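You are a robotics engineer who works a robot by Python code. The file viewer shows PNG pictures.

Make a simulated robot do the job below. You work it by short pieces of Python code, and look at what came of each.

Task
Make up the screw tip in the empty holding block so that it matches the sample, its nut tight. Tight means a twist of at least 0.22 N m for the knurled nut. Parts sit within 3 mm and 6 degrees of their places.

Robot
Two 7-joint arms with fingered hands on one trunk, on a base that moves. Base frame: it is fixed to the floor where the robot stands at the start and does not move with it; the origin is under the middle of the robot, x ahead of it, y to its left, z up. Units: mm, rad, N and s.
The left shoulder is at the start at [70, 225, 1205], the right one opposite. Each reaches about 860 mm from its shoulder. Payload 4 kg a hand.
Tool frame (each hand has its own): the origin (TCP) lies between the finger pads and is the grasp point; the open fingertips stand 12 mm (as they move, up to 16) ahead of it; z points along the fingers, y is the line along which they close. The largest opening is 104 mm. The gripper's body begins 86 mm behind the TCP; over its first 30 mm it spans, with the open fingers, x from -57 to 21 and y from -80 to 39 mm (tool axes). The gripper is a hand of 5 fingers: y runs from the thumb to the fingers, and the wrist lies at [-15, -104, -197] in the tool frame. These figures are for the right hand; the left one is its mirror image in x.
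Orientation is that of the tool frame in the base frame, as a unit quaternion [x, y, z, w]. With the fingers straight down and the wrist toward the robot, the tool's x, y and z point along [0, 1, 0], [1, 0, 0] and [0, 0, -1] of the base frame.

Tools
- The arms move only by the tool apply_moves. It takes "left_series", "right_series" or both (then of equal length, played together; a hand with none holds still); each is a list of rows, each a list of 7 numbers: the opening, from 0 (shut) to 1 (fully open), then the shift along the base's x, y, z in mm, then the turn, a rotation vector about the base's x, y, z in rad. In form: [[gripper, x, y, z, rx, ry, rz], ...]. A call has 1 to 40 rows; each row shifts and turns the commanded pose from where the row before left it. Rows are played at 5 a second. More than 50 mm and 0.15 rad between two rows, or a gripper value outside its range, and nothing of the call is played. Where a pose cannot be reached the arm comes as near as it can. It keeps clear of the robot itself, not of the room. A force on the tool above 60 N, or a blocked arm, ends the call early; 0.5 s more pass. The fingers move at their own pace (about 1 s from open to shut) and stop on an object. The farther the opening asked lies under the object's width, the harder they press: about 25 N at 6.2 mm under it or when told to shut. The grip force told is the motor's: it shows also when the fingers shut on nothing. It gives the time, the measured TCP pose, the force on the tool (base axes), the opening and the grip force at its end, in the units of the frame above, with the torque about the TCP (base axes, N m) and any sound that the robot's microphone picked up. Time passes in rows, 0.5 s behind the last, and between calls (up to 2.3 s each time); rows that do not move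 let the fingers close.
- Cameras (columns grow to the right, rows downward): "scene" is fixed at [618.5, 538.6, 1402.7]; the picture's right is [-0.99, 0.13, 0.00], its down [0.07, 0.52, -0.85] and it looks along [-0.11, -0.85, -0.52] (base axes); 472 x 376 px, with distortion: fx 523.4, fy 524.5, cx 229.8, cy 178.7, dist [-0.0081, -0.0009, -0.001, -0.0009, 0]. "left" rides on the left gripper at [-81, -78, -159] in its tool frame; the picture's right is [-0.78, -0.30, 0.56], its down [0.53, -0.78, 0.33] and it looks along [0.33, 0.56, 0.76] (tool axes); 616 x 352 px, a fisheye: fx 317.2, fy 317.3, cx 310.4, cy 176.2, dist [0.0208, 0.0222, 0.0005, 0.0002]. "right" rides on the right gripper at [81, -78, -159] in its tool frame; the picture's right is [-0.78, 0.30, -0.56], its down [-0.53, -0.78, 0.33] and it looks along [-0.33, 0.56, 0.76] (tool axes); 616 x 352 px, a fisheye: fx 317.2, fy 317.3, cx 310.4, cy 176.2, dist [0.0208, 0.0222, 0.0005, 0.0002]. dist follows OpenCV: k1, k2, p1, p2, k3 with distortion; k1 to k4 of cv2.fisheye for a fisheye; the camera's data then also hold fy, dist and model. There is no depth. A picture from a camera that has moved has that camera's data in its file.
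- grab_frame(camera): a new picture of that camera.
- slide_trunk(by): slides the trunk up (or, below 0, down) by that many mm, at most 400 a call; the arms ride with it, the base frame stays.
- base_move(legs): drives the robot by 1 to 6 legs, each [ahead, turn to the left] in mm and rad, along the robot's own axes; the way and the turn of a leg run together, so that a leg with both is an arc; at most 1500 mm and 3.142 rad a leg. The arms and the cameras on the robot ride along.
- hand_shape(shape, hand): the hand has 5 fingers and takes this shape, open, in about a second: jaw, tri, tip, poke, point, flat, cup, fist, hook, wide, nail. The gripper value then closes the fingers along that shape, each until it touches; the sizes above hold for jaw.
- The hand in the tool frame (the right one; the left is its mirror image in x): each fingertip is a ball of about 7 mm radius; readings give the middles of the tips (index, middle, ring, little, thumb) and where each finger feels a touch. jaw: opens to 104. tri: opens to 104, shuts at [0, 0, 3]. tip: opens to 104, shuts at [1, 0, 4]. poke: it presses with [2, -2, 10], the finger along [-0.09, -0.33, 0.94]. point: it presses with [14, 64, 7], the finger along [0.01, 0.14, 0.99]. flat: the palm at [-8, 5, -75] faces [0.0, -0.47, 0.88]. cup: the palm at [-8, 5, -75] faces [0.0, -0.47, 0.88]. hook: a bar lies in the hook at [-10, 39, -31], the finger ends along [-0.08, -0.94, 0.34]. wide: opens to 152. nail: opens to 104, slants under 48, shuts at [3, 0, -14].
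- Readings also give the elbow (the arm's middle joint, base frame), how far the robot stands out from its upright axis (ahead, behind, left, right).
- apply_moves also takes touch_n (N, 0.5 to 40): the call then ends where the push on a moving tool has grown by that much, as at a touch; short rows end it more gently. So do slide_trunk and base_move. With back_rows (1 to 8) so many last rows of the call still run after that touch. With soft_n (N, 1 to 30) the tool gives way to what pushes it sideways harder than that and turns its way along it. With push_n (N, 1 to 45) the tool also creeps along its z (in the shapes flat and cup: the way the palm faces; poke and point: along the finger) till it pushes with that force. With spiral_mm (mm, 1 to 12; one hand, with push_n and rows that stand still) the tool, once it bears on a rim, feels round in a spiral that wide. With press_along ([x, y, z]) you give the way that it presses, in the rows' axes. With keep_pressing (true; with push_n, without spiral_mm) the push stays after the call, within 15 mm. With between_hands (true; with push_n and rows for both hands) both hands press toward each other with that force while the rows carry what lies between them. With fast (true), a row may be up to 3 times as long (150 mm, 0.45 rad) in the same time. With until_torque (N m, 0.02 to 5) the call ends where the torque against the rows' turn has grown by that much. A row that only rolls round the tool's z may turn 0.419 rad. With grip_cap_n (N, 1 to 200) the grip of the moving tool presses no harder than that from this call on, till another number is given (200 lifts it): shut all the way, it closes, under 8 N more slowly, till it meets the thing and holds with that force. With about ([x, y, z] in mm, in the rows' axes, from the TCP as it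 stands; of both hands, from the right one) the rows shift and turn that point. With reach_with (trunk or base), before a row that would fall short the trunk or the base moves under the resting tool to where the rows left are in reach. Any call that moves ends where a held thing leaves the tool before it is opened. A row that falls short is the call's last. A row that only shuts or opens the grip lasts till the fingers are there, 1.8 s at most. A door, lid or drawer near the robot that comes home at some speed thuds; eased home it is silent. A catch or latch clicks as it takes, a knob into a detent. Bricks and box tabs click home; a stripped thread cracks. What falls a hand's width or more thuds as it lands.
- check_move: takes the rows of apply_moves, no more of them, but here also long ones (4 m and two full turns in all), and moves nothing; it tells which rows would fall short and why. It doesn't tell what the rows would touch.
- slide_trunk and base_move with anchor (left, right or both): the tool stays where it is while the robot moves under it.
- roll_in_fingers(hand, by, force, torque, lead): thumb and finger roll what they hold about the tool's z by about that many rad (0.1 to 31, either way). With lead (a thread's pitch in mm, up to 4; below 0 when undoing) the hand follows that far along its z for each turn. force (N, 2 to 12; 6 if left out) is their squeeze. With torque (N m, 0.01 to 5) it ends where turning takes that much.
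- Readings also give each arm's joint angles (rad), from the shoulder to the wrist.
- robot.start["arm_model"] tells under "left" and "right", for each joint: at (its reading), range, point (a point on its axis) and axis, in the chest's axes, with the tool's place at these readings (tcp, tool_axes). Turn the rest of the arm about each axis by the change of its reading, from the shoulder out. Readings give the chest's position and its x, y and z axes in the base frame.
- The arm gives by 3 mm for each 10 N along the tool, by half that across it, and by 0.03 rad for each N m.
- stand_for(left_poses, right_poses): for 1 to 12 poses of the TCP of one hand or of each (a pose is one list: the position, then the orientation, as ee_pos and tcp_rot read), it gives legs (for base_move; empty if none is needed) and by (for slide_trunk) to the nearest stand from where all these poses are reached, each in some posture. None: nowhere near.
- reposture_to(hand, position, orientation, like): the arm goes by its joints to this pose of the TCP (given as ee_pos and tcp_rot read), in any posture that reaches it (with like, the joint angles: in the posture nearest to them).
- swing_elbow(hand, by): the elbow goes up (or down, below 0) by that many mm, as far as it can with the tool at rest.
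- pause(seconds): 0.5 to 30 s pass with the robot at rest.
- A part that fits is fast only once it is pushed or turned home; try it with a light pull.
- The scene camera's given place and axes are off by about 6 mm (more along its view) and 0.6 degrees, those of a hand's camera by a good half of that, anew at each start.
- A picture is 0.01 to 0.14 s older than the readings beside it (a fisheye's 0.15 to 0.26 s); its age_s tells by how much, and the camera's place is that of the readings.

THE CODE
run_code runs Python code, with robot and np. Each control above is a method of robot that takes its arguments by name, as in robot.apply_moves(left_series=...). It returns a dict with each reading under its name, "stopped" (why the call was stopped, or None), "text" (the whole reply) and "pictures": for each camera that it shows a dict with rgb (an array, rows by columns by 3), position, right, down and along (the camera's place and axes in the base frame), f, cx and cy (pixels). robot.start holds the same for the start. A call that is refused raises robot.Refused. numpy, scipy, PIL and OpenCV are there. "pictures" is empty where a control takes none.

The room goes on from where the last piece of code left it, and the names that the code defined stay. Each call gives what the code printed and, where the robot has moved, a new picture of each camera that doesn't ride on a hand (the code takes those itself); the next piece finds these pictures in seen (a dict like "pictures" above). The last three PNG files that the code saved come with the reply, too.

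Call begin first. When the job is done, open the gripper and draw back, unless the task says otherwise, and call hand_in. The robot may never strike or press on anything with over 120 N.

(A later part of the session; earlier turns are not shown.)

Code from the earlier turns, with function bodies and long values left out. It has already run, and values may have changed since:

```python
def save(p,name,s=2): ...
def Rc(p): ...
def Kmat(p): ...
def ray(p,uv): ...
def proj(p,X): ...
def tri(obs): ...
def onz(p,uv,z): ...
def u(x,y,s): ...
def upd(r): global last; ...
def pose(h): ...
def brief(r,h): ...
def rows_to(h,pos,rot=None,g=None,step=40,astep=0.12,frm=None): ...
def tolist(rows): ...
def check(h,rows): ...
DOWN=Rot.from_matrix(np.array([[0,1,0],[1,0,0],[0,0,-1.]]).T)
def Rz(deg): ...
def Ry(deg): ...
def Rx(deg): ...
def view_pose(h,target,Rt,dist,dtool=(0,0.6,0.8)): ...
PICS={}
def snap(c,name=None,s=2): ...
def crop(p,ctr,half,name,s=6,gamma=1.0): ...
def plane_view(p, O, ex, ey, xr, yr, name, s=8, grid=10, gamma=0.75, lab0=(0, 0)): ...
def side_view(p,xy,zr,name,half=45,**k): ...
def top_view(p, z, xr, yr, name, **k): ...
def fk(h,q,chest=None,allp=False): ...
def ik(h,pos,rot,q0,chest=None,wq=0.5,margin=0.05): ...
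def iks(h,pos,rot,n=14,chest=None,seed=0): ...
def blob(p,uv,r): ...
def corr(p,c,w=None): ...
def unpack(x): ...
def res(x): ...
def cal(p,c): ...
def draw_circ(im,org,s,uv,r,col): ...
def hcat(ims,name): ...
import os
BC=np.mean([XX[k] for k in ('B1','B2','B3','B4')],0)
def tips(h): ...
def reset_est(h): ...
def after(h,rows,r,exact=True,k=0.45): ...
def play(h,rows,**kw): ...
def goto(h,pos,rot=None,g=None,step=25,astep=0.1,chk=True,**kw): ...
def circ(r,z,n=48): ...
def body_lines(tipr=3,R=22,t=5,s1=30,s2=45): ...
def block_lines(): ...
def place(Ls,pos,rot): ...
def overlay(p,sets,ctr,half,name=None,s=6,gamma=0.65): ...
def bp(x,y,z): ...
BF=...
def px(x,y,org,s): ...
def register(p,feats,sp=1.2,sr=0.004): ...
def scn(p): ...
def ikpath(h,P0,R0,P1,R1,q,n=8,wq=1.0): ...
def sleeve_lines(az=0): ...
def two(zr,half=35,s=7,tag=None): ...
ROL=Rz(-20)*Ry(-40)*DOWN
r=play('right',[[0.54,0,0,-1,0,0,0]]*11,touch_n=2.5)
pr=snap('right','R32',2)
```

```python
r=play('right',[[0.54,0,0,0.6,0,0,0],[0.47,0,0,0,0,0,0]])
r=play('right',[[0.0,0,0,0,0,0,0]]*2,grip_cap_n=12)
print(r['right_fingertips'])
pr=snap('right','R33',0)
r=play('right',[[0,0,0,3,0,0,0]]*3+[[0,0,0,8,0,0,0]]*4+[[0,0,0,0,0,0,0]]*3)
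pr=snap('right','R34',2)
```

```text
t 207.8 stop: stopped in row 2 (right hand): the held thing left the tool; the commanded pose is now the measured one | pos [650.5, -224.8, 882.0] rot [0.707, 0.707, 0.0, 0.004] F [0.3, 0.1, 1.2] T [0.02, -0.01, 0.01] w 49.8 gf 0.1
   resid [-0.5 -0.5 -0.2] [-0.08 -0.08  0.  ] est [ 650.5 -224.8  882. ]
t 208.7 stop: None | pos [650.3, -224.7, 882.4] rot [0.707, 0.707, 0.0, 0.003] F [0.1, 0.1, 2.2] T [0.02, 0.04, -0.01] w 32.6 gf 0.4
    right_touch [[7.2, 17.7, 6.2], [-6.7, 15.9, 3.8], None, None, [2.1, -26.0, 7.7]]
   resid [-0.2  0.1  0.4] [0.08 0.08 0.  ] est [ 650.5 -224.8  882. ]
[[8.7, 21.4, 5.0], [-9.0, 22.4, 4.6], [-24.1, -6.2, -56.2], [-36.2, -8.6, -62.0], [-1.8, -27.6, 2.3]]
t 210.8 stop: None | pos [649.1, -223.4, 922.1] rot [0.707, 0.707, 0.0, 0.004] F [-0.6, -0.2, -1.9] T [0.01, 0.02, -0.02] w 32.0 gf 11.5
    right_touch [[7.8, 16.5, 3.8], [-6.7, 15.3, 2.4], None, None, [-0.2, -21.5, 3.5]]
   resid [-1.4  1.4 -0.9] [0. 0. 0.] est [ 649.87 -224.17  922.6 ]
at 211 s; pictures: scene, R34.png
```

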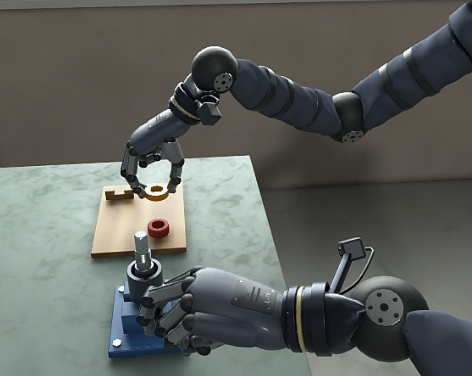

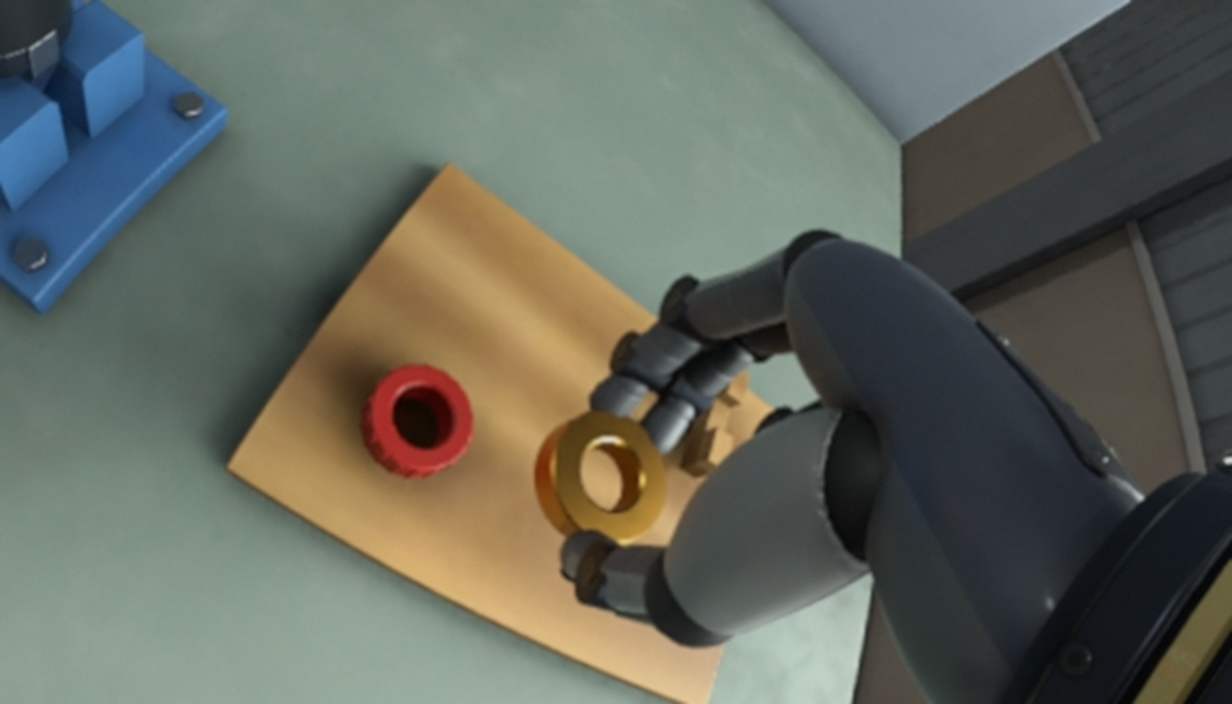

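```python
goto('right',[630,-170,1000],Rx(15)*DOWN,step=15)
goto('right',[590,-40,990],Rz(10)*Rx(85)*DOWN,step=15,astep=0.08)
pl=snap('left','L35',2); ps=snap('scene','S35',0)
P_,R_=pose('right'); c=P_+R_.apply([0,-3,12])
hcat([crop(cal(pl,'l'),c,45,'t.png',8,0.7),crop(scn(ps),c,30,'t.png',12,0.8)],'c1.png'); os.remove('t.png')
```

```text
t 212.8 stop: None | pos [629.6, -168.9, 999.5] rot [0.701, 0.7, 0.091, -0.095] F [-0.2, -0.6, -0.3] T [0.02, 0.03, -0.03] w 32.0 gf 12.4
    right_touch [[7.1, 16.7, 3.9], [-7.9, 15.1, 3.6], None, None, [0.0, -20.6, 2.9]]
   resid [-0.4  1.1 -0.5] [ 0.12  0.33 -0.04] est [ 629.82 -169.51  999.78]
t 216.4 stop: None | pos [592.4, -40.7, 991.5] rot [0.474, 0.564, 0.437, -0.517] F [-0.6, 0.3, -1.0] T [0.04, -0.04, -0.05] w 32.0 gf 12.0
    right_touch [[8.2, 17.2, 4.0], [-8.6, 14.9, 2.9], None, None, [-0.7, -20.7, 2.7]]
   resid [ 2.4 -0.7  1.5] [ 0.18 -0.13 -0.24] est [591.08 -40.31 990.68]
t.png origin 489 -10 scale 8
t.png origin 170 191 scale 12
at 216 s; pictures: scene, L35.png, c1.png
```

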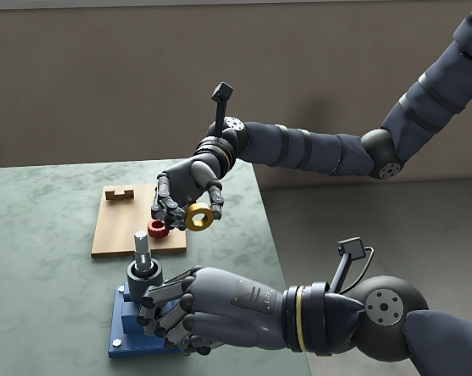

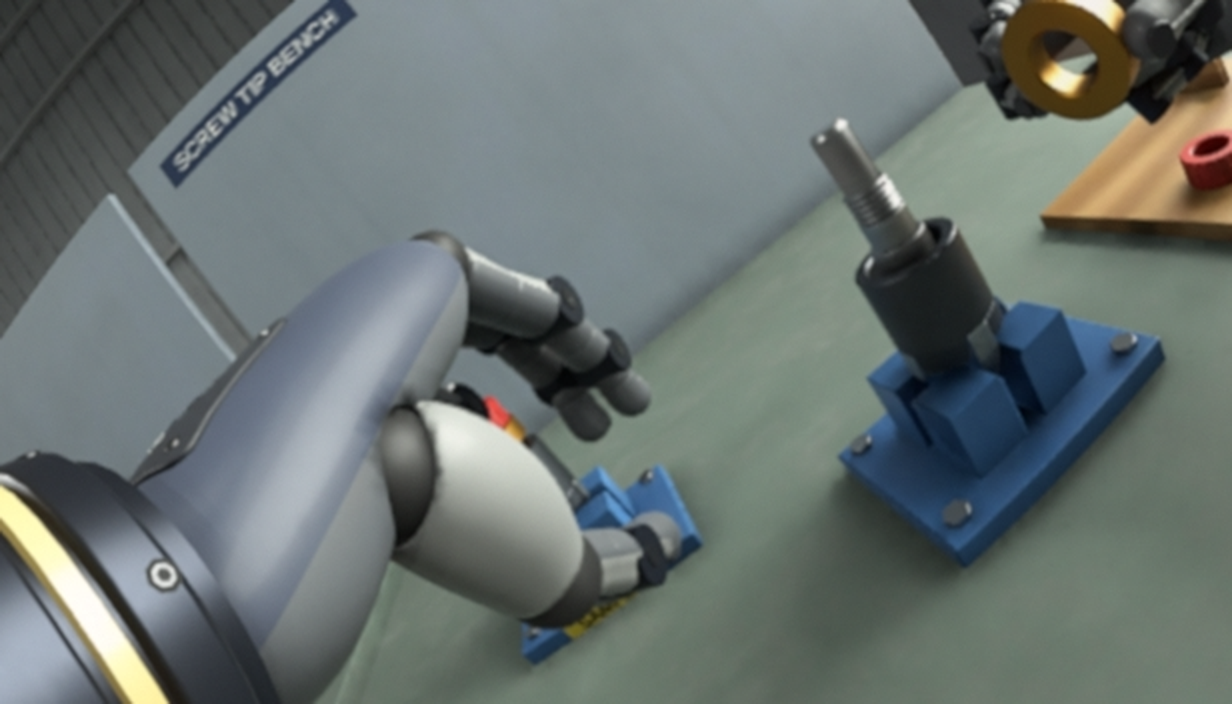

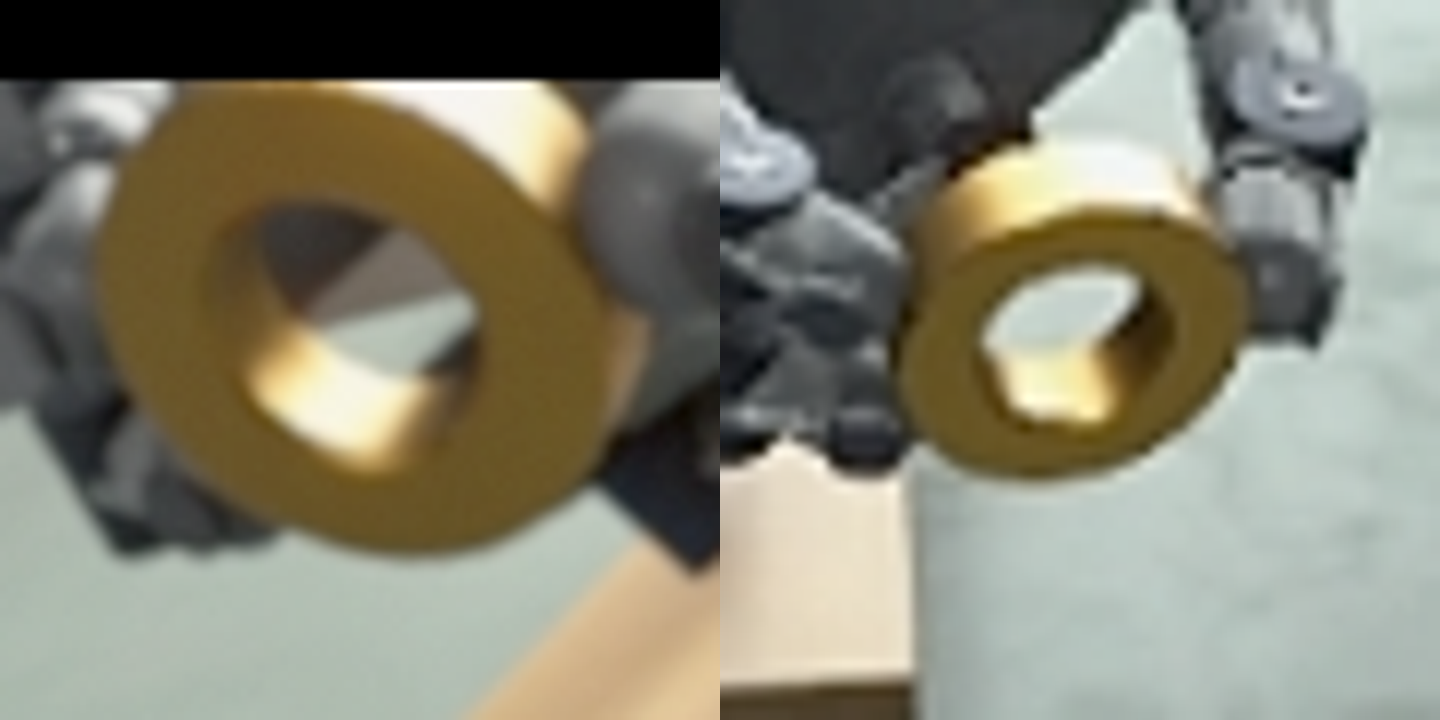

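```python
goto('right',[600,-50,1050],DOWN,step=15,astep=0.08)
goto('right',[666.5,10.5,1045],DOWN,step=12)
goto('right',[666.5,10.5,1026],DOWN,step=4,touch_n=2.5)
pl=snap('left','L36',0)
l36=register(cal(pl,'l'),[(BF[k],u(*v,2)) for k,v in dict(B1=(958,511),B2=(1124,341),B3=(861,443),P1=(949,410),P2=(1064,313),P3=(868,380)).items()])
def twoL(zr,half=35,s=8,tag=None,name='c1.png'):
    pl=snap('left',tag and 'L'+tag,0); ps=snap('scene',tag and 'S'+tag,0)
    hcat([side_view(l36|{'rgb':pl['rgb']},BC[:2],zr,None,half=half,s=s,grid=5,gamma=0.6),side_view(scn(ps),BC[:2],zr,None,half=half,s=s,grid=5,gamma=0.8)],name)
twoL((940,1045),s=10); print(l36['position'])
```

```text
t 220.6 stop: None | pos [599.2, -49.5, 1050.5] rot [0.707, 0.707, 0.0, 0.001] F [0.1, -0.3, -0.8] T [0.02, -0.04, -0.01] w 30.7 gf 12.6
    right_touch [[7.7, 16.1, 4.1], [-5.9, 14.7, 3.2], None, None, [0.4, -20.6, 3.1]]
   resid [-0.8  0.5  0.5] [-0.08 -0.08 -0.  ] est [ 599.64  -49.77 1050.23]
t 222.8 stop: None | pos [665.2, 8.3, 1045.2] rot [0.707, 0.708, -0.002, 0.0] F [1.4, -0.6, -1.3] T [0.01, -0.02, -0.02] w 30.2 gf 11.9
    right_touch [[8.4, 17.0, 4.6], [-7.1, 15.2, 4.4], None, None, [0.2, -21.3, 3.6]]
   resid [-1.3 -2.2  0.2] [-0.16  0.16  0.08] est [ 665.92    9.51 1045.09]
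t 224.1 stop: None | pos [666.9, 9.9, 1025.5] rot [0.707, 0.708, -0.002, 0.001] F [-0.2, -0.3, -0.5] T [-0.01, -0.02, 0.01] w 30.2 gf 11.4
    right_touch [[8.4, 17.0, 2.9], [-6.8, 14.7, 4.2], None, None, [-0.4, -20.0, 2.0]]
   resid [ 0.4 -0.6 -0.5] [-0.24  0.08  0.08] est [ 666.68   10.23 1025.78]
reg [-1.12  1.99 -1.59] [-0.54 -0.16 -0.03] rms px 1.4143072803807035
[ 452.97  120.77 1038.51]
at 224 s; pictures: scene, c1.png
```

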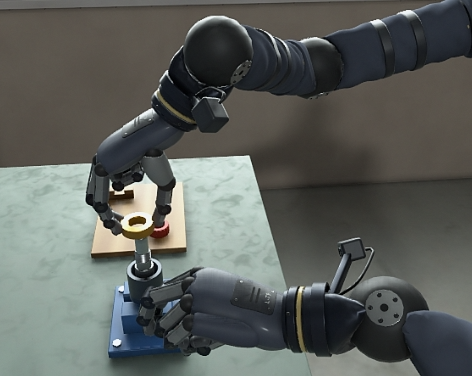

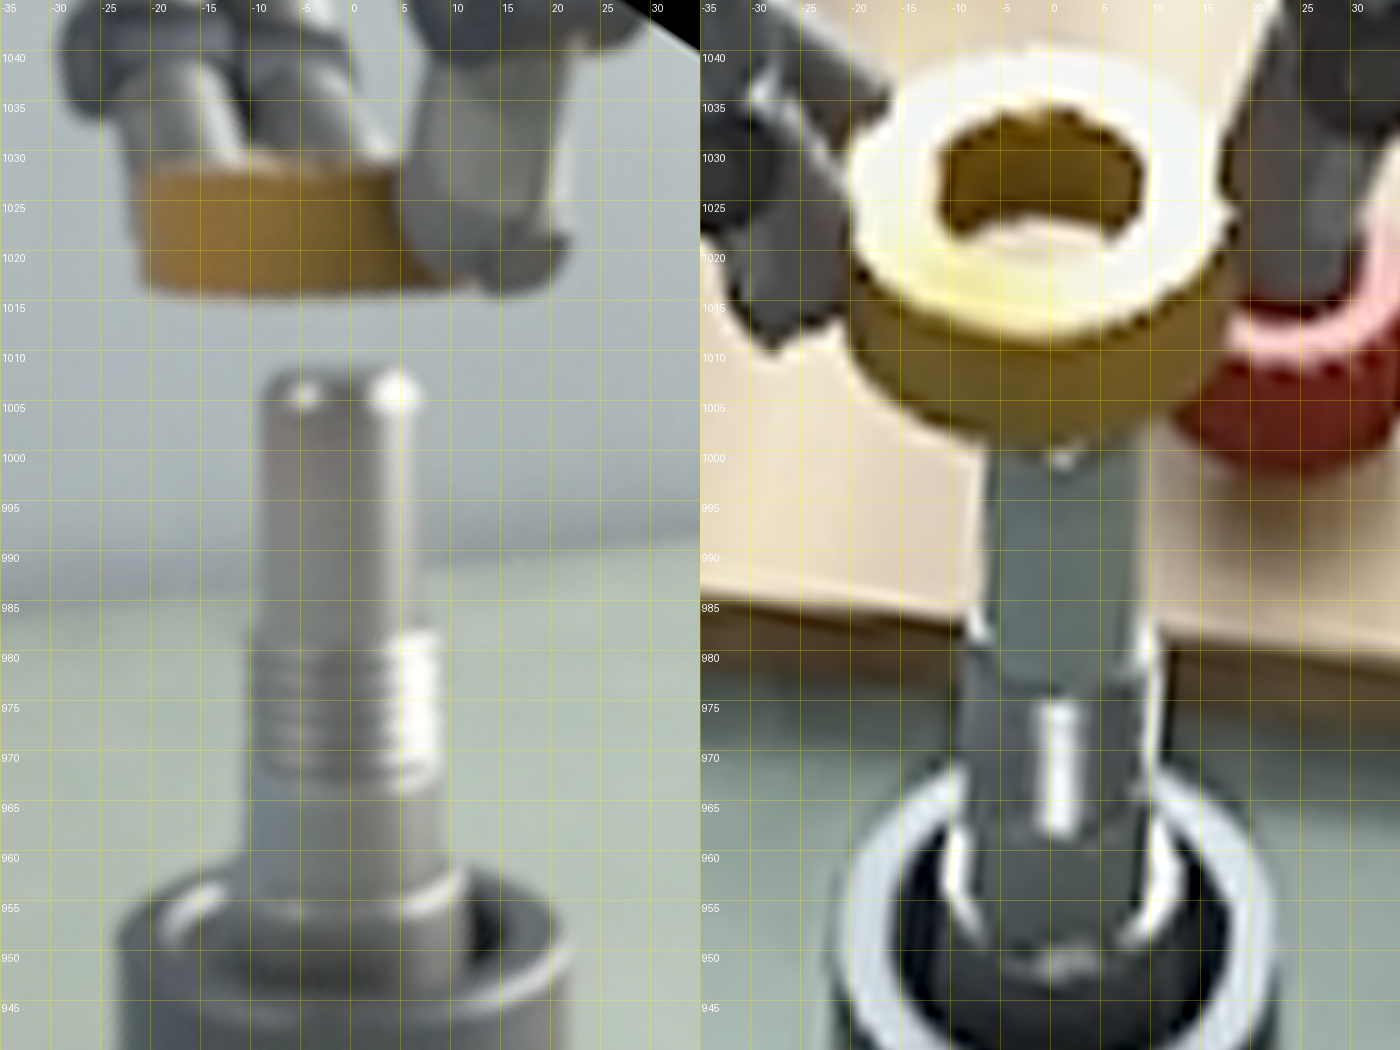

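```python
r=play('right',[[0,-1.8,0.6,-2,0,0,0]]+[[0,0,0,-2,0,0,0]]*15,touch_n=2.5)
twoL((940,1025),s=10)
```

```text
t 227.6 stop: None | pos [666.3, 11.7, 993.6] rot [0.707, 0.708, -0.002, 0.0] F [-0.5, -0.7, -1.0] T [0.02, 0.0, -0.03] w 30.2 gf 11.9
    right_touch [[8.1, 17.2, 4.2], [-6.4, 15.2, 3.6], None, None, [0.3, -21.0, 3.2]]
   resid [ 1.42  0.87 -0.18] [-0.05  0.13  0.04] est [665.52  11.22 993.7 ]
at 228 s; pictures: scene, c1.png
```

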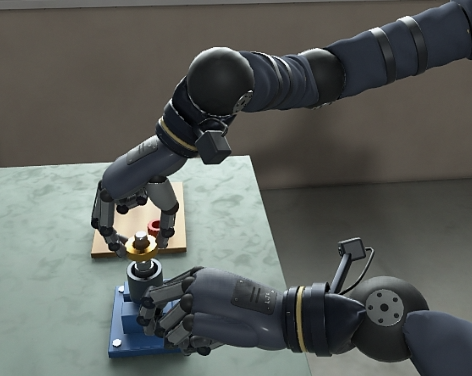

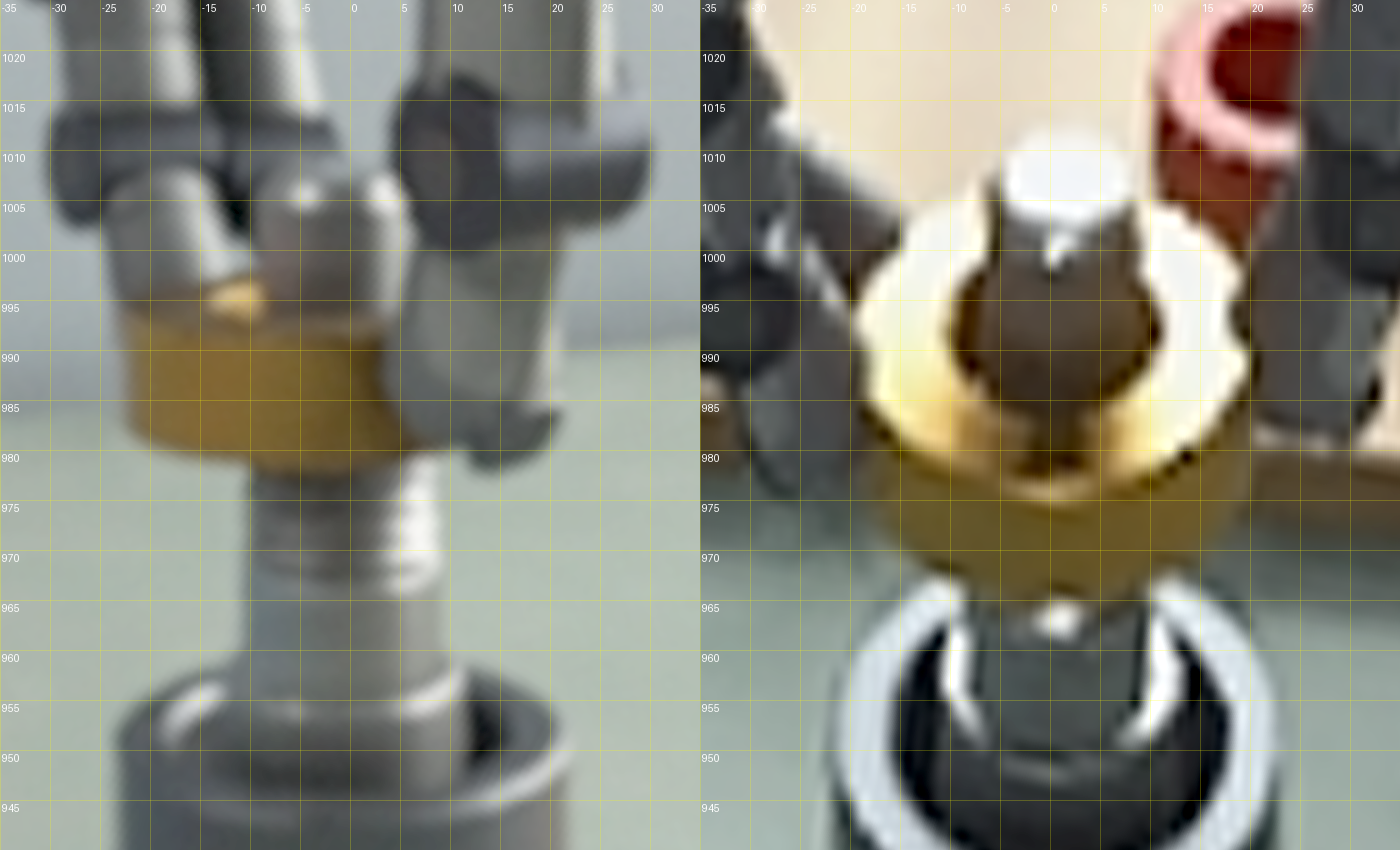

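```python
r=play('right',[[0,-0.3,-1.1,0,0,0,0],[0,0,0,0,0,0,0]]+[[0,0,0,-1,0,0,0]]*30,touch_n=3)
r=play('right',[[0,0,0,0,0,0,0]]*3)
twoL((930,1015),s=10)
```

```text
t 233.9 stop: stopped in row 29 (right hand): the force on the tool changed by as much as was asked; the commanded pose now lies on the row's line, as far along as the tool got | pos [665.4, 11.5, 971.2] rot [0.707, 0.708, -0.001, 0.0] F [0.5, 0.3, 0.5] T [0.0, 0.0, 0.05] w 30.3 gf 12.2
    right_touch [[8.3, 16.7, 3.8], [-6.7, 15.4, 4.2], None, None, [0.1, -21.0, 3.4]]
   resid [0.18 1.38 7.5 ] [ 0.05 -0.01  0.02] est [665.4  11.5 971.2]
t 234.6 stop: None | pos [665.6, 11.0, 971.2] rot [0.707, 0.708, -0.001, 0.0] F [0.5, -0.2, 0.2] T [0.01, 0.0, -0.01] w 29.1 gf 11.9
    right_touch [[7.4, 16.2, 3.8], [-6.9, 15.0, 3.8], None, None, [-0.2, -22.4, 2.8]]
   resid [ 0.2 -0.5  0. ] [0. 0. 0.] est [665.4  11.5 971.2]
at 235 s; pictures: scene, c1.png
```

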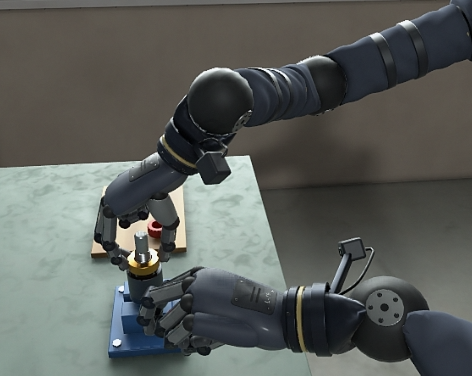

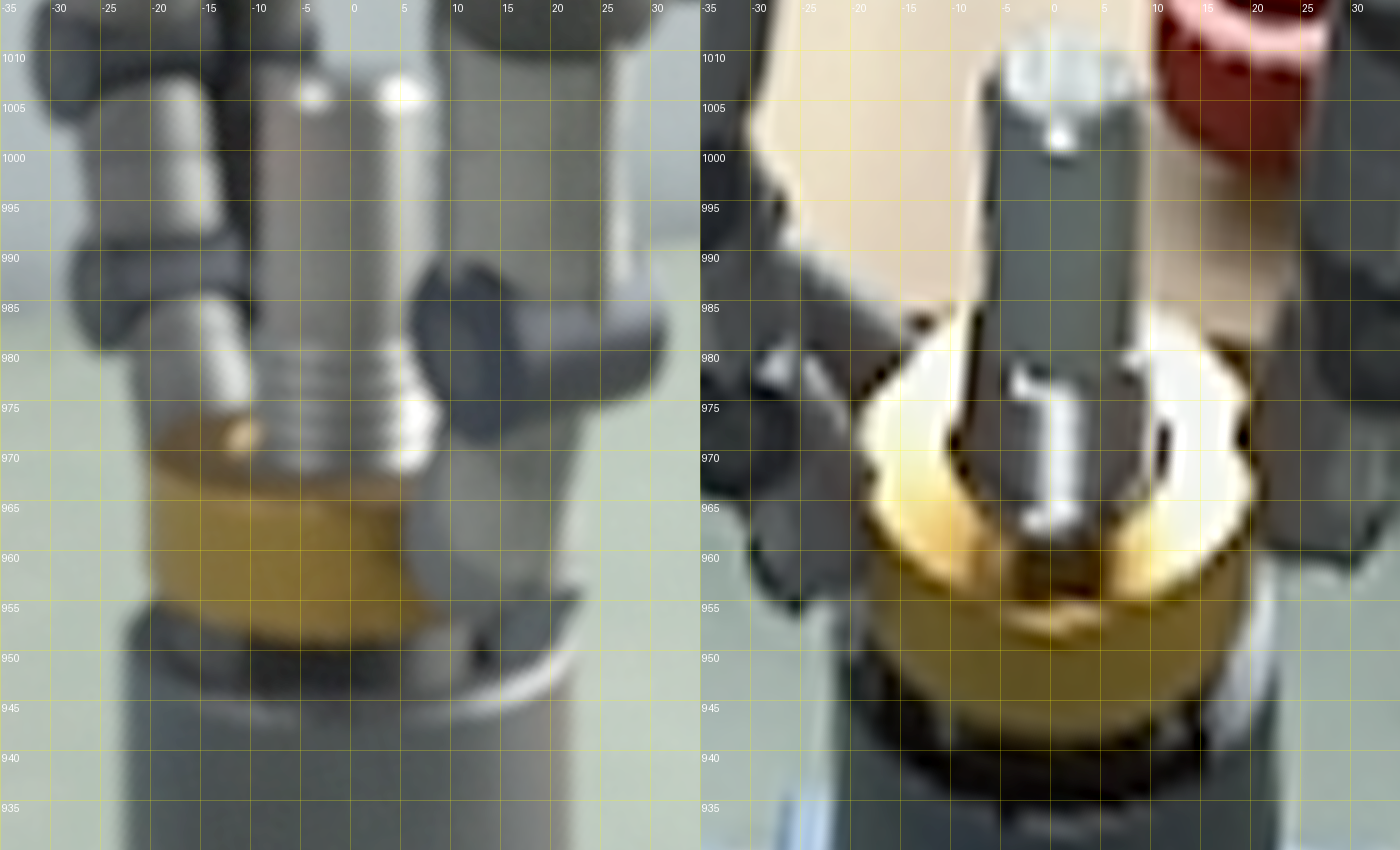

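```python
r=play('right',[[0.36,0,0,0,0,0,0],[0.45,0,0,0,0,0,0],[0.56,0,0,0,0,0,0],[0.56,0,0,0,0,0,0]])
r=play('right',[[0.56,0,0,6,0,0,0]]*12,touch_n=3)
goto('right',[650,-120,1035],DOWN,step=20)
goto('right',[647.7,-173.5,960],DOWN,step=15)
goto('right',[647.7,-173.5,910],DOWN,step=10,touch_n=3)
pr=snap('right','R37',0)
twoL((900,1015),s=8,tag='37',name='c2.png')
top_view(cal(pr,'r'),886.7,(615,680),(-205,-140),'c1.png',s=8,grid=5)
```

```text
t 236.8 stop: None | pos [665.6, 9.5, 971.0] rot [0.707, 0.708, -0.002, 0.001] F [-0.2, -0.1, 0.7] T [0.0, 0.0, 0.0] w 57.0 gf 0.1
   resid [ 0.2 -2.  -0.2] [-0.16 -0.    0.  ] est [665.4  11.5 971.2]
t 240.2 stop: None | pos [664.9, 11.2, 1042.3] rot [0.707, 0.708, -0.002, 0.001] F [0.2, 0.0, 0.1] T [0.03, -0.02, 0.01] w 57.0 gf 0.1
   resid [-0.5 -0.3 -0.9] [-0.16 -0.    0.  ] est [ 665.17   11.37 1042.8 ]
t 241.9 stop: None | pos [649.5, -121.6, 1036.0] rot [0.708, 0.707, 0.0, -0.001] F [-0.2, 0.7, 0.0] T [-0.01, 0.01, 0.0] w 57.0 gf 0.1
   resid [-0.5 -1.6  1. ] [ 0.08  0.08 -0.08] est [ 649.78 -120.72 1035.45]
t 243.7 stop: None | pos [648.3, -174.3, 960.7] rot [0.708, 0.707, -0.001, -0.001] F [0.3, -0.3, -0.4] T [-0.04, 0.0, -0.03] w 57.0 gf 0.0
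   resid [ 0.6 -0.8  0.7] [ 0.    0.16 -0.08] est [ 647.97 -173.86  960.32]
t 246.2 stop: None | pos [646.4, -172.0, 907.7] rot [0.708, 0.707, -0.001, -0.001] F [0.1, -0.6, 0.5] T [-0.03, 0.02, -0.04] w 57.0 gf 0.1
   resid [-1.3  1.5 -2.3] [-0.    0.16 -0.08] est [ 647.12 -172.82  908.96]
at 246 s; pictures: scene, c2.png, c1.png
```

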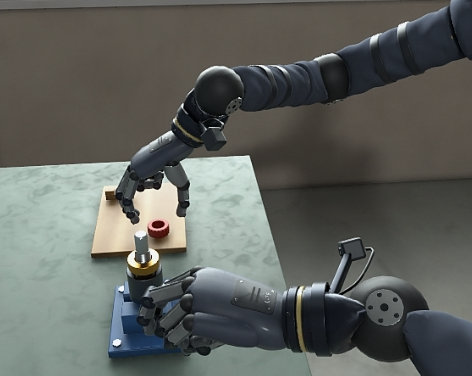

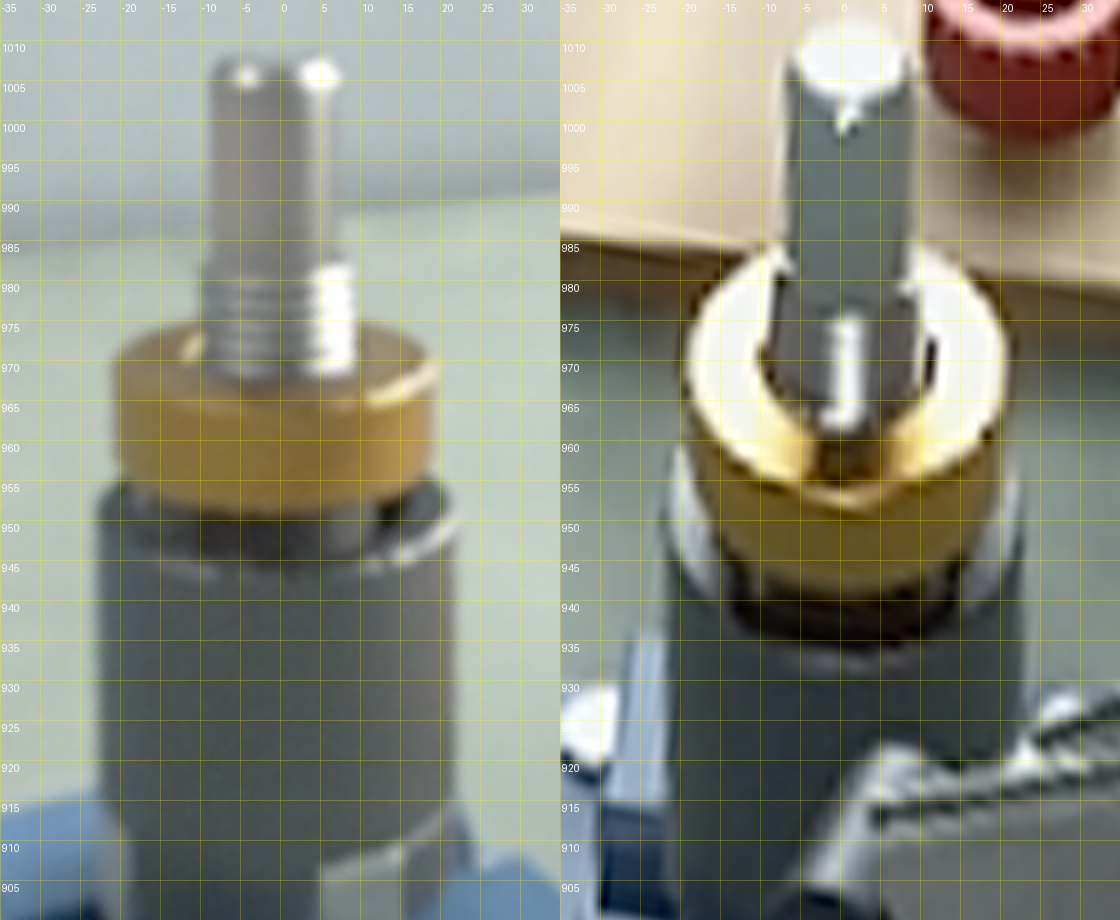

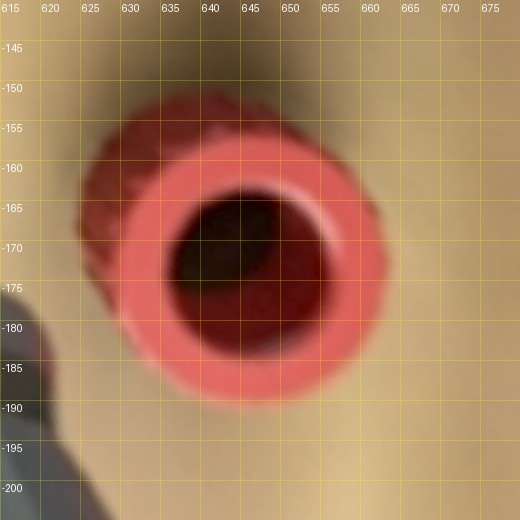

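```python
r=play('right',[[0.52,0.3,-1.5,-4,0,0,0]]+[[0.52,0,0,-3.5,0,0,0]]*6,touch_n=2.5)
r=play('right',[[0.44,0,0,0,0,0,0],[0.42,0,0,0,0,0,0]])
pr=snap('right','R38',0)
r=play('right',[[0.0,0,0,0,0,0,0]]*3,grip_cap_n=12)
print(r['right_fingertips'])
r=play('right',[[0,0,0,3,0,0,0]]*3+[[0,0,0,8,0,0,0]]*4+[[0,0,0,0,0,0,0]]*3)
pr=snap('right','R39',2)
```

```text
t 248.0 stop: None | pos [647.2, -176.0, 884.4] rot [0.708, 0.707, -0.001, -0.001] F [0.2, 0.6, -0.2] T [-0.03, 0.0, 0.02] w 53.8 gf 0.1
   resid [-0.22 -1.68  0.44] [-0.    0.09 -0.04] est [ 647.32 -175.08  884.16]
t 249.1 stop: None | pos [647.1, -176.1, 884.6] rot [0.708, 0.707, -0.001, -0.001] F [0.6, 0.0, -0.3] T [-0.03, -0.05, 0.01] w 43.4 gf 0.0
   resid [-0.22 -1.02  0.44] [-0.    0.05 -0.02] est [ 647.32 -175.08  884.16]
t 250.6 stop: None | pos [647.1, -176.0, 884.7] rot [0.708, 0.707, -0.001, -0.001] F [-0.6, 0.9, 0.1] T [-0.02, -0.02, -0.01] w 26.2 gf 9.1
    right_touch [[8.6, 15.0, 4.7], [-6.1, 13.6, 3.7], None, None, [0.9, -17.0, 2.4]]
   resid [-0.22 -0.92  0.54] [-0.    0.05 -0.02] est [ 647.32 -175.08  884.16]
[[9.2, 19.9, 4.2], [-8.8, 17.2, 3.6], [-25.3, -6.7, -59.8], [-35.0, -7.9, -66.2], [-0.6, -22.2, 3.3]]
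t 252.8 stop: None | pos [646.1, -175.8, 925.6] rot [0.708, 0.707, -0.001, -0.001] F [-0.1, 0.6, -0.7] T [0.0, 0.0, 0.02] w 25.4 gf 10.9
    right_touch [[7.6, 16.4, 3.8], [-5.5, 13.7, 4.1], None, None, [1.2, -16.9, 3.4]]
   resid [-1.22 -0.72  0.44] [-0.    0.05 -0.02] est [ 646.77 -175.4   925.36]
at 253 s; pictures: scene, R39.png
```

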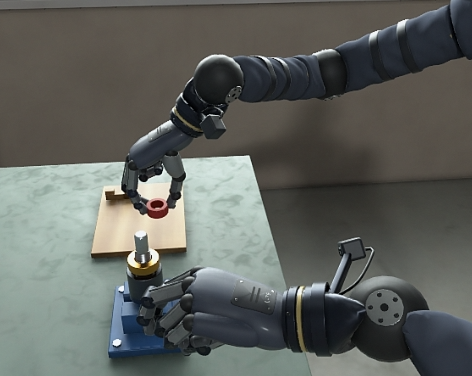

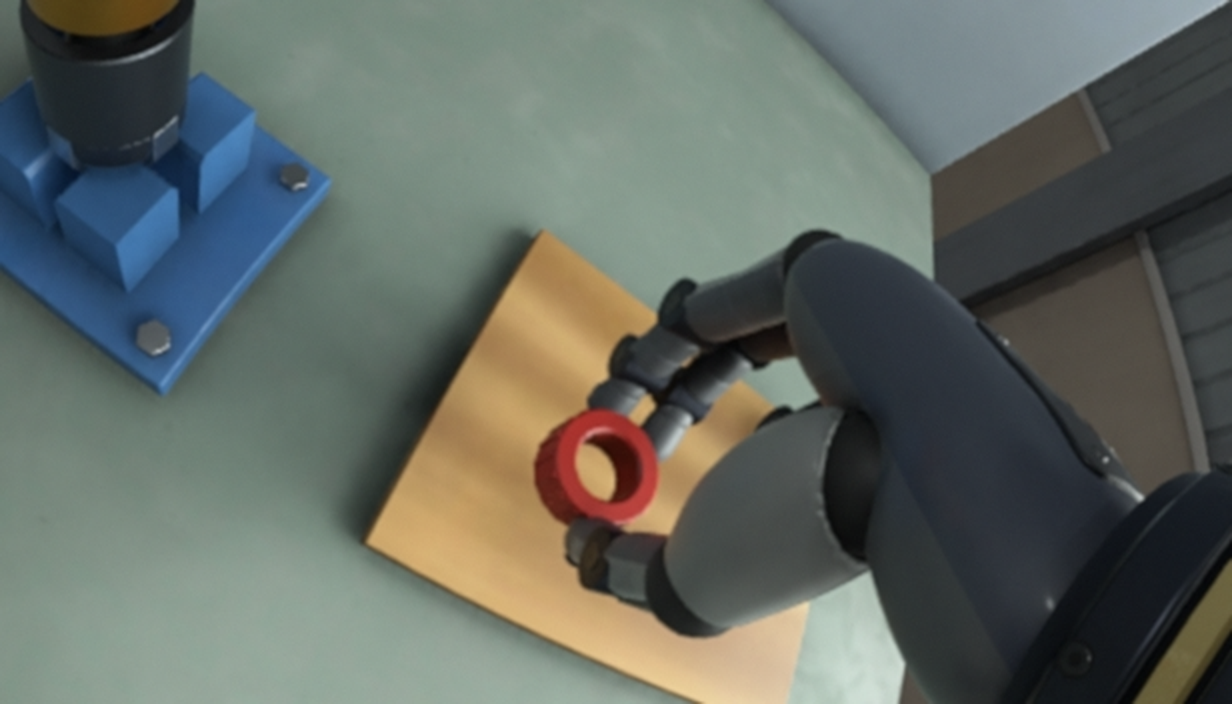

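```python
def tool_view(h,p,z,half=30,s=8,name=None):
    P_,R_=pose(h); return plane_view(cal(p,h),P_+R_.apply([0,0,z]),R_.apply([0,1,0]),R_.apply([1,0,0]),(-half,half),(-half,half),name,s=s,grid=5)
tool_view('right',PICS['R39'],-2.5,name='c2.png',s=10)
goto('right',[650,-120,1040],DOWN,step=15)
goto('right',[664.5,9.5,1045],DOWN,step=15)
goto('right',[664.5,9.5,1029],DOWN,step=4,touch_n=2.5)
twoL((960,1045),s=10)
for sg in (1,-1):
    check('right',[[0,0,0,0,0,0,sg*0.14]]*16)
```

```text
t 254.9 stop: None | pos [650.6, -120.2, 1039.9] rot [0.707, 0.707, 0.002, 0.004] F [-0.8, 0.3, 1.1] T [-0.04, -0.01, 0.01] w 24.2 gf 11.7
    right_touch [[8.7, 16.1, 4.6], [-5.7, 12.7, 4.7], None, None, [1.5, -16.9, 2.7]]
   resid [ 0.6 -0.2 -0.1] [-0.16 -0.49  0.  ] est [ 650.27 -120.09 1039.95]
t 257.3 stop: None | pos [666.4, 12.0, 1043.9] rot [0.707, 0.707, 0.003, 0.0] F [-0.5, -0.7, 0.1] T [-0.03, 0.0, -0.01] w 23.6 gf 11.5
    right_touch [[8.0, 15.7, 4.1], [-4.8, 13.4, 4.4], None, None, [1.4, -16.4, 2.9]]
   resid [ 1.9  2.5 -1.1] [ 0.24 -0.24 -0.  ] est [ 665.36   10.63 1044.5 ]
t 258.6 stop: None | pos [665.1, 9.7, 1026.6] rot [0.707, 0.707, 0.003, 0.0] F [0.1, -0.3, 0.2] T [0.02, -0.01, -0.03] w 23.6 gf 11.5
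    right_touch [[8.0, 16.3, 3.9], [-5.7, 13.0, 3.9], None, None, [1.5, -16.4, 3.2]]
   resid [ 0.6  0.2 -2.4] [ 0.24 -0.24  0.  ] est [ 664.77    9.59 1027.92]
right hand would fall short: row 13, 14, 15, 16 (row 13: the arm is stretched; short by 2.0 mm and 0.07 rad; no clear posture reaches the last pose from here; it does with the base 100.0 mm ahead and 0.0 to the left; it does with the tool turned by [-0.052, -0.524, 0.0] rad about the base axes; with reach_with the robot looks for a place from which the rows are in reach)
right fingertips at the last pose, as now bent (base frame): [[646.0, 19.0, 1025.0], [662.0, 28.0, 1025.0], [687.0, 21.0, 1095.0], [698.0, 27.0, 1100.0], [679.0, -9.0, 1026.0]]
right hand would fall short: row 10, 11, 12, 13, 14, 15, 16 (row 10: joint 2 at its end (1 is at the shoulder); short by 0.0 mm and 0.14 rad; no clear posture reaches the last pose from here; it does with the base 200.0 mm ahead and 0.0 to the left; with reach_with the robot looks for a place from which the rows are in reach)
right fingertips at the last pose, as now bent (base frame): [[660.0, -13.0, 1025.0], [647.0, 1.0, 1025.0], [648.0, 27.0, 1095.0], [640.0, 36.0, 1100.0], [679.0, 26.0, 1026.0]]
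at 259 s; pictures: scene, c2.png, c1.png
```

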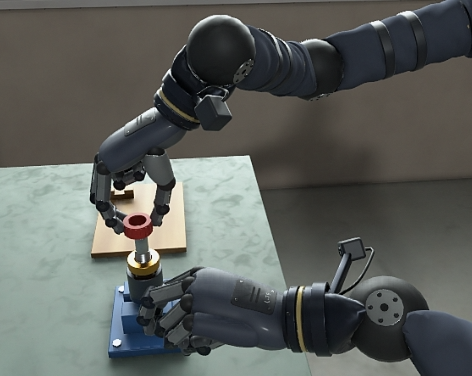

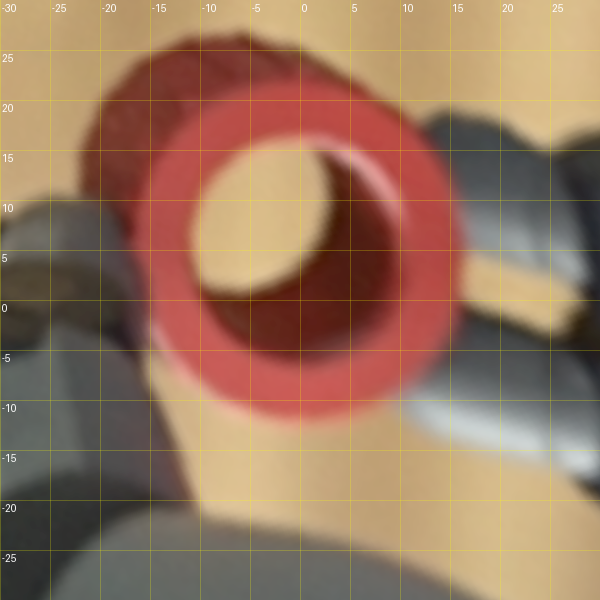

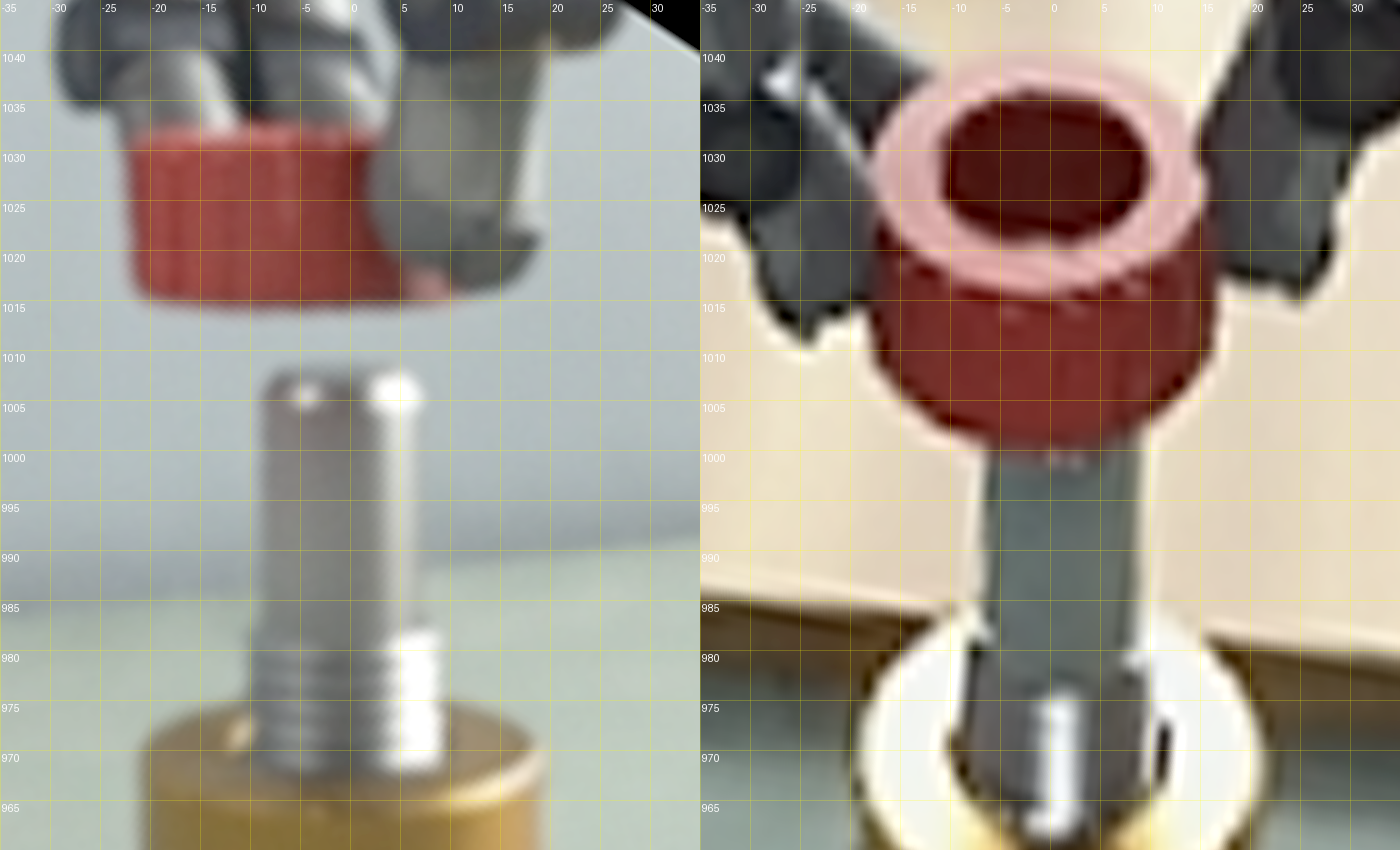

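```python
r=play('right',[[0,-1.7,-2.9,-1,0,0,0],[0,0,0,-1,0,0,0]]+[[0,0,0,-2.5,0,0,0]]*11,touch_n=2.5)
twoL((950,1035),s=10)
```

```text
t 261.6 stop: None | pos [663.6, 6.7, 999.2] rot [0.708, 0.706, -0.001, -0.001] F [-0.5, 0.2, -0.6] T [-0.01, 0.05, 0.02] w 24.2 gf 12.2
    right_touch [[8.3, 15.0, 4.4], [-5.3, 13.0, 3.8], None, None, [1.6, -16.9, 3.5]]
   resid [0.53 0.01 0.78] [-0.11  0.27 -0.16] est [663.31   6.69 998.77]
at 262 s; pictures: scene, c1.png
```

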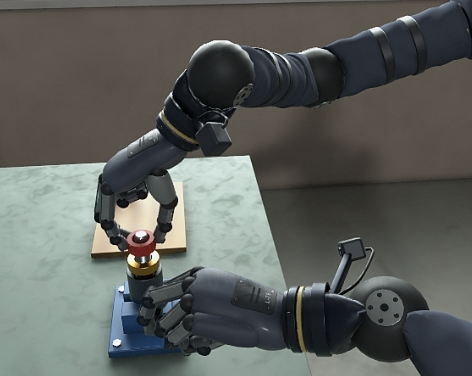

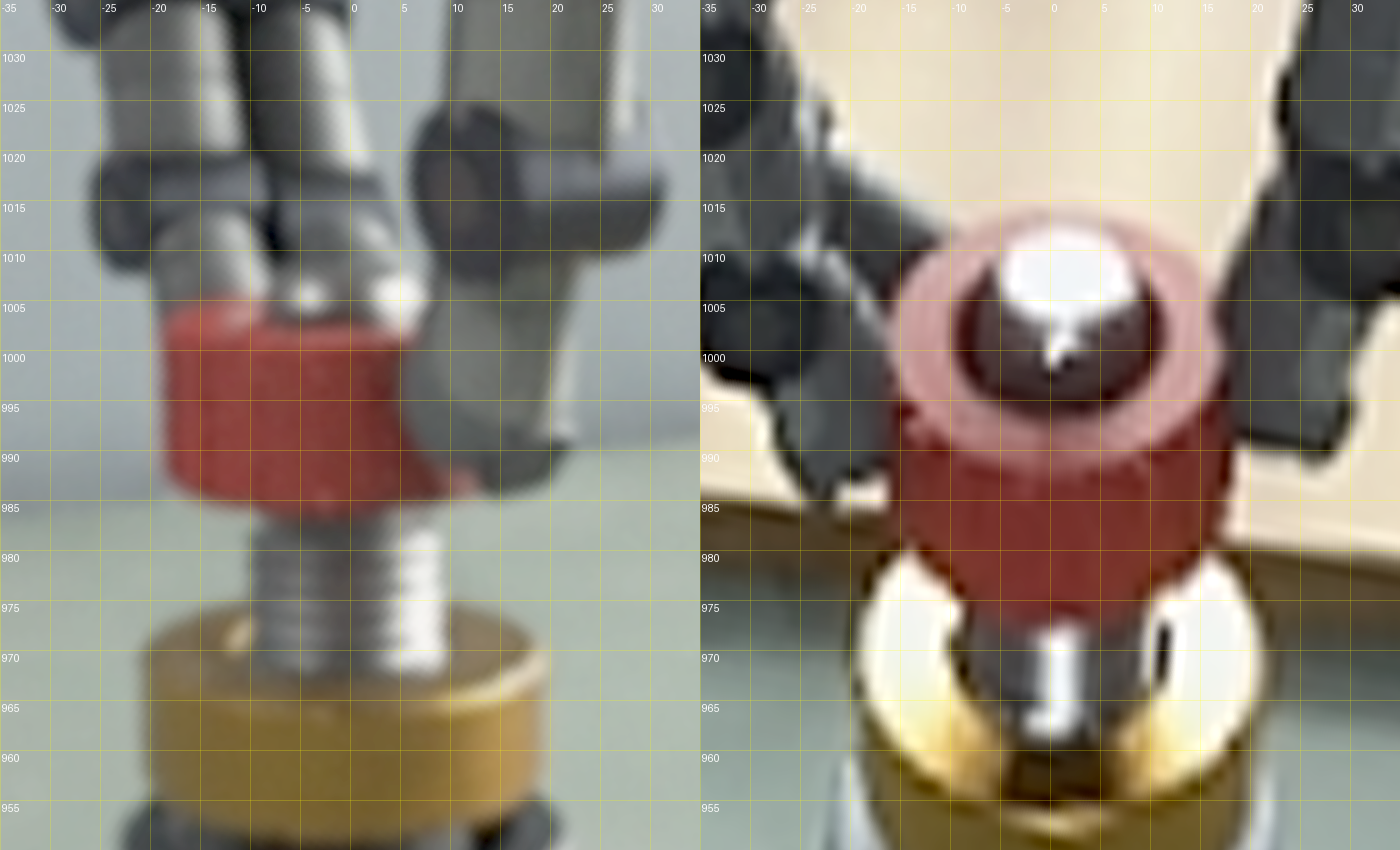

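```python
r=play('right',[[0,0,0,-0.8,0,0,0]]*16,touch_n=3)
r=play('right',[[0,0,0,0,0,0,0]]*3)
twoL((950,1035),s=10)
print([l for l in r['text'].split('\n') if 'allow' in l or 'sound' in l or 'heard' in l])
```

```text
t 264.2 stop: stopped in row 10 (right hand): the force on the tool changed by as much as was asked; the commanded pose now lies on the row's line, as far along as the tool got | pos [662.8, 7.1, 994.7] rot [0.708, 0.706, 0.001, -0.001] F [0.2, 0.0, 0.4] T [0.02, 0.03, 0.0] w 23.6 gf 11.4
    right_touch [[7.4, 14.2, 4.3], [-5.0, 12.6, 4.4], None, None, [0.8, -17.5, 3.0]]
   resid [-0.51  0.41  8.73] [ 0.1  -0.01 -0.09] est [662.8   7.1 994.7]
t 264.8 stop: None | pos [662.8, 7.2, 994.7] rot [0.707, 0.707, 0.001, -0.001] F [1.0, 0.7, 1.4] T [0.02, -0.02, 0.01] w 23.6 gf 11.7
    right_touch [[8.3, 15.5, 4.7], [-4.8, 13.0, 4.2], None, None, [1.6, -17.5, 3.5]]
   resid [0.  0.1 0. ] [ 0.   -0.    0.16] est [662.8   7.1 994.7]
["right joints allow a turn about the tool's z of: [1.222, -1.745]"]
at 265 s; pictures: scene, c1.png
```

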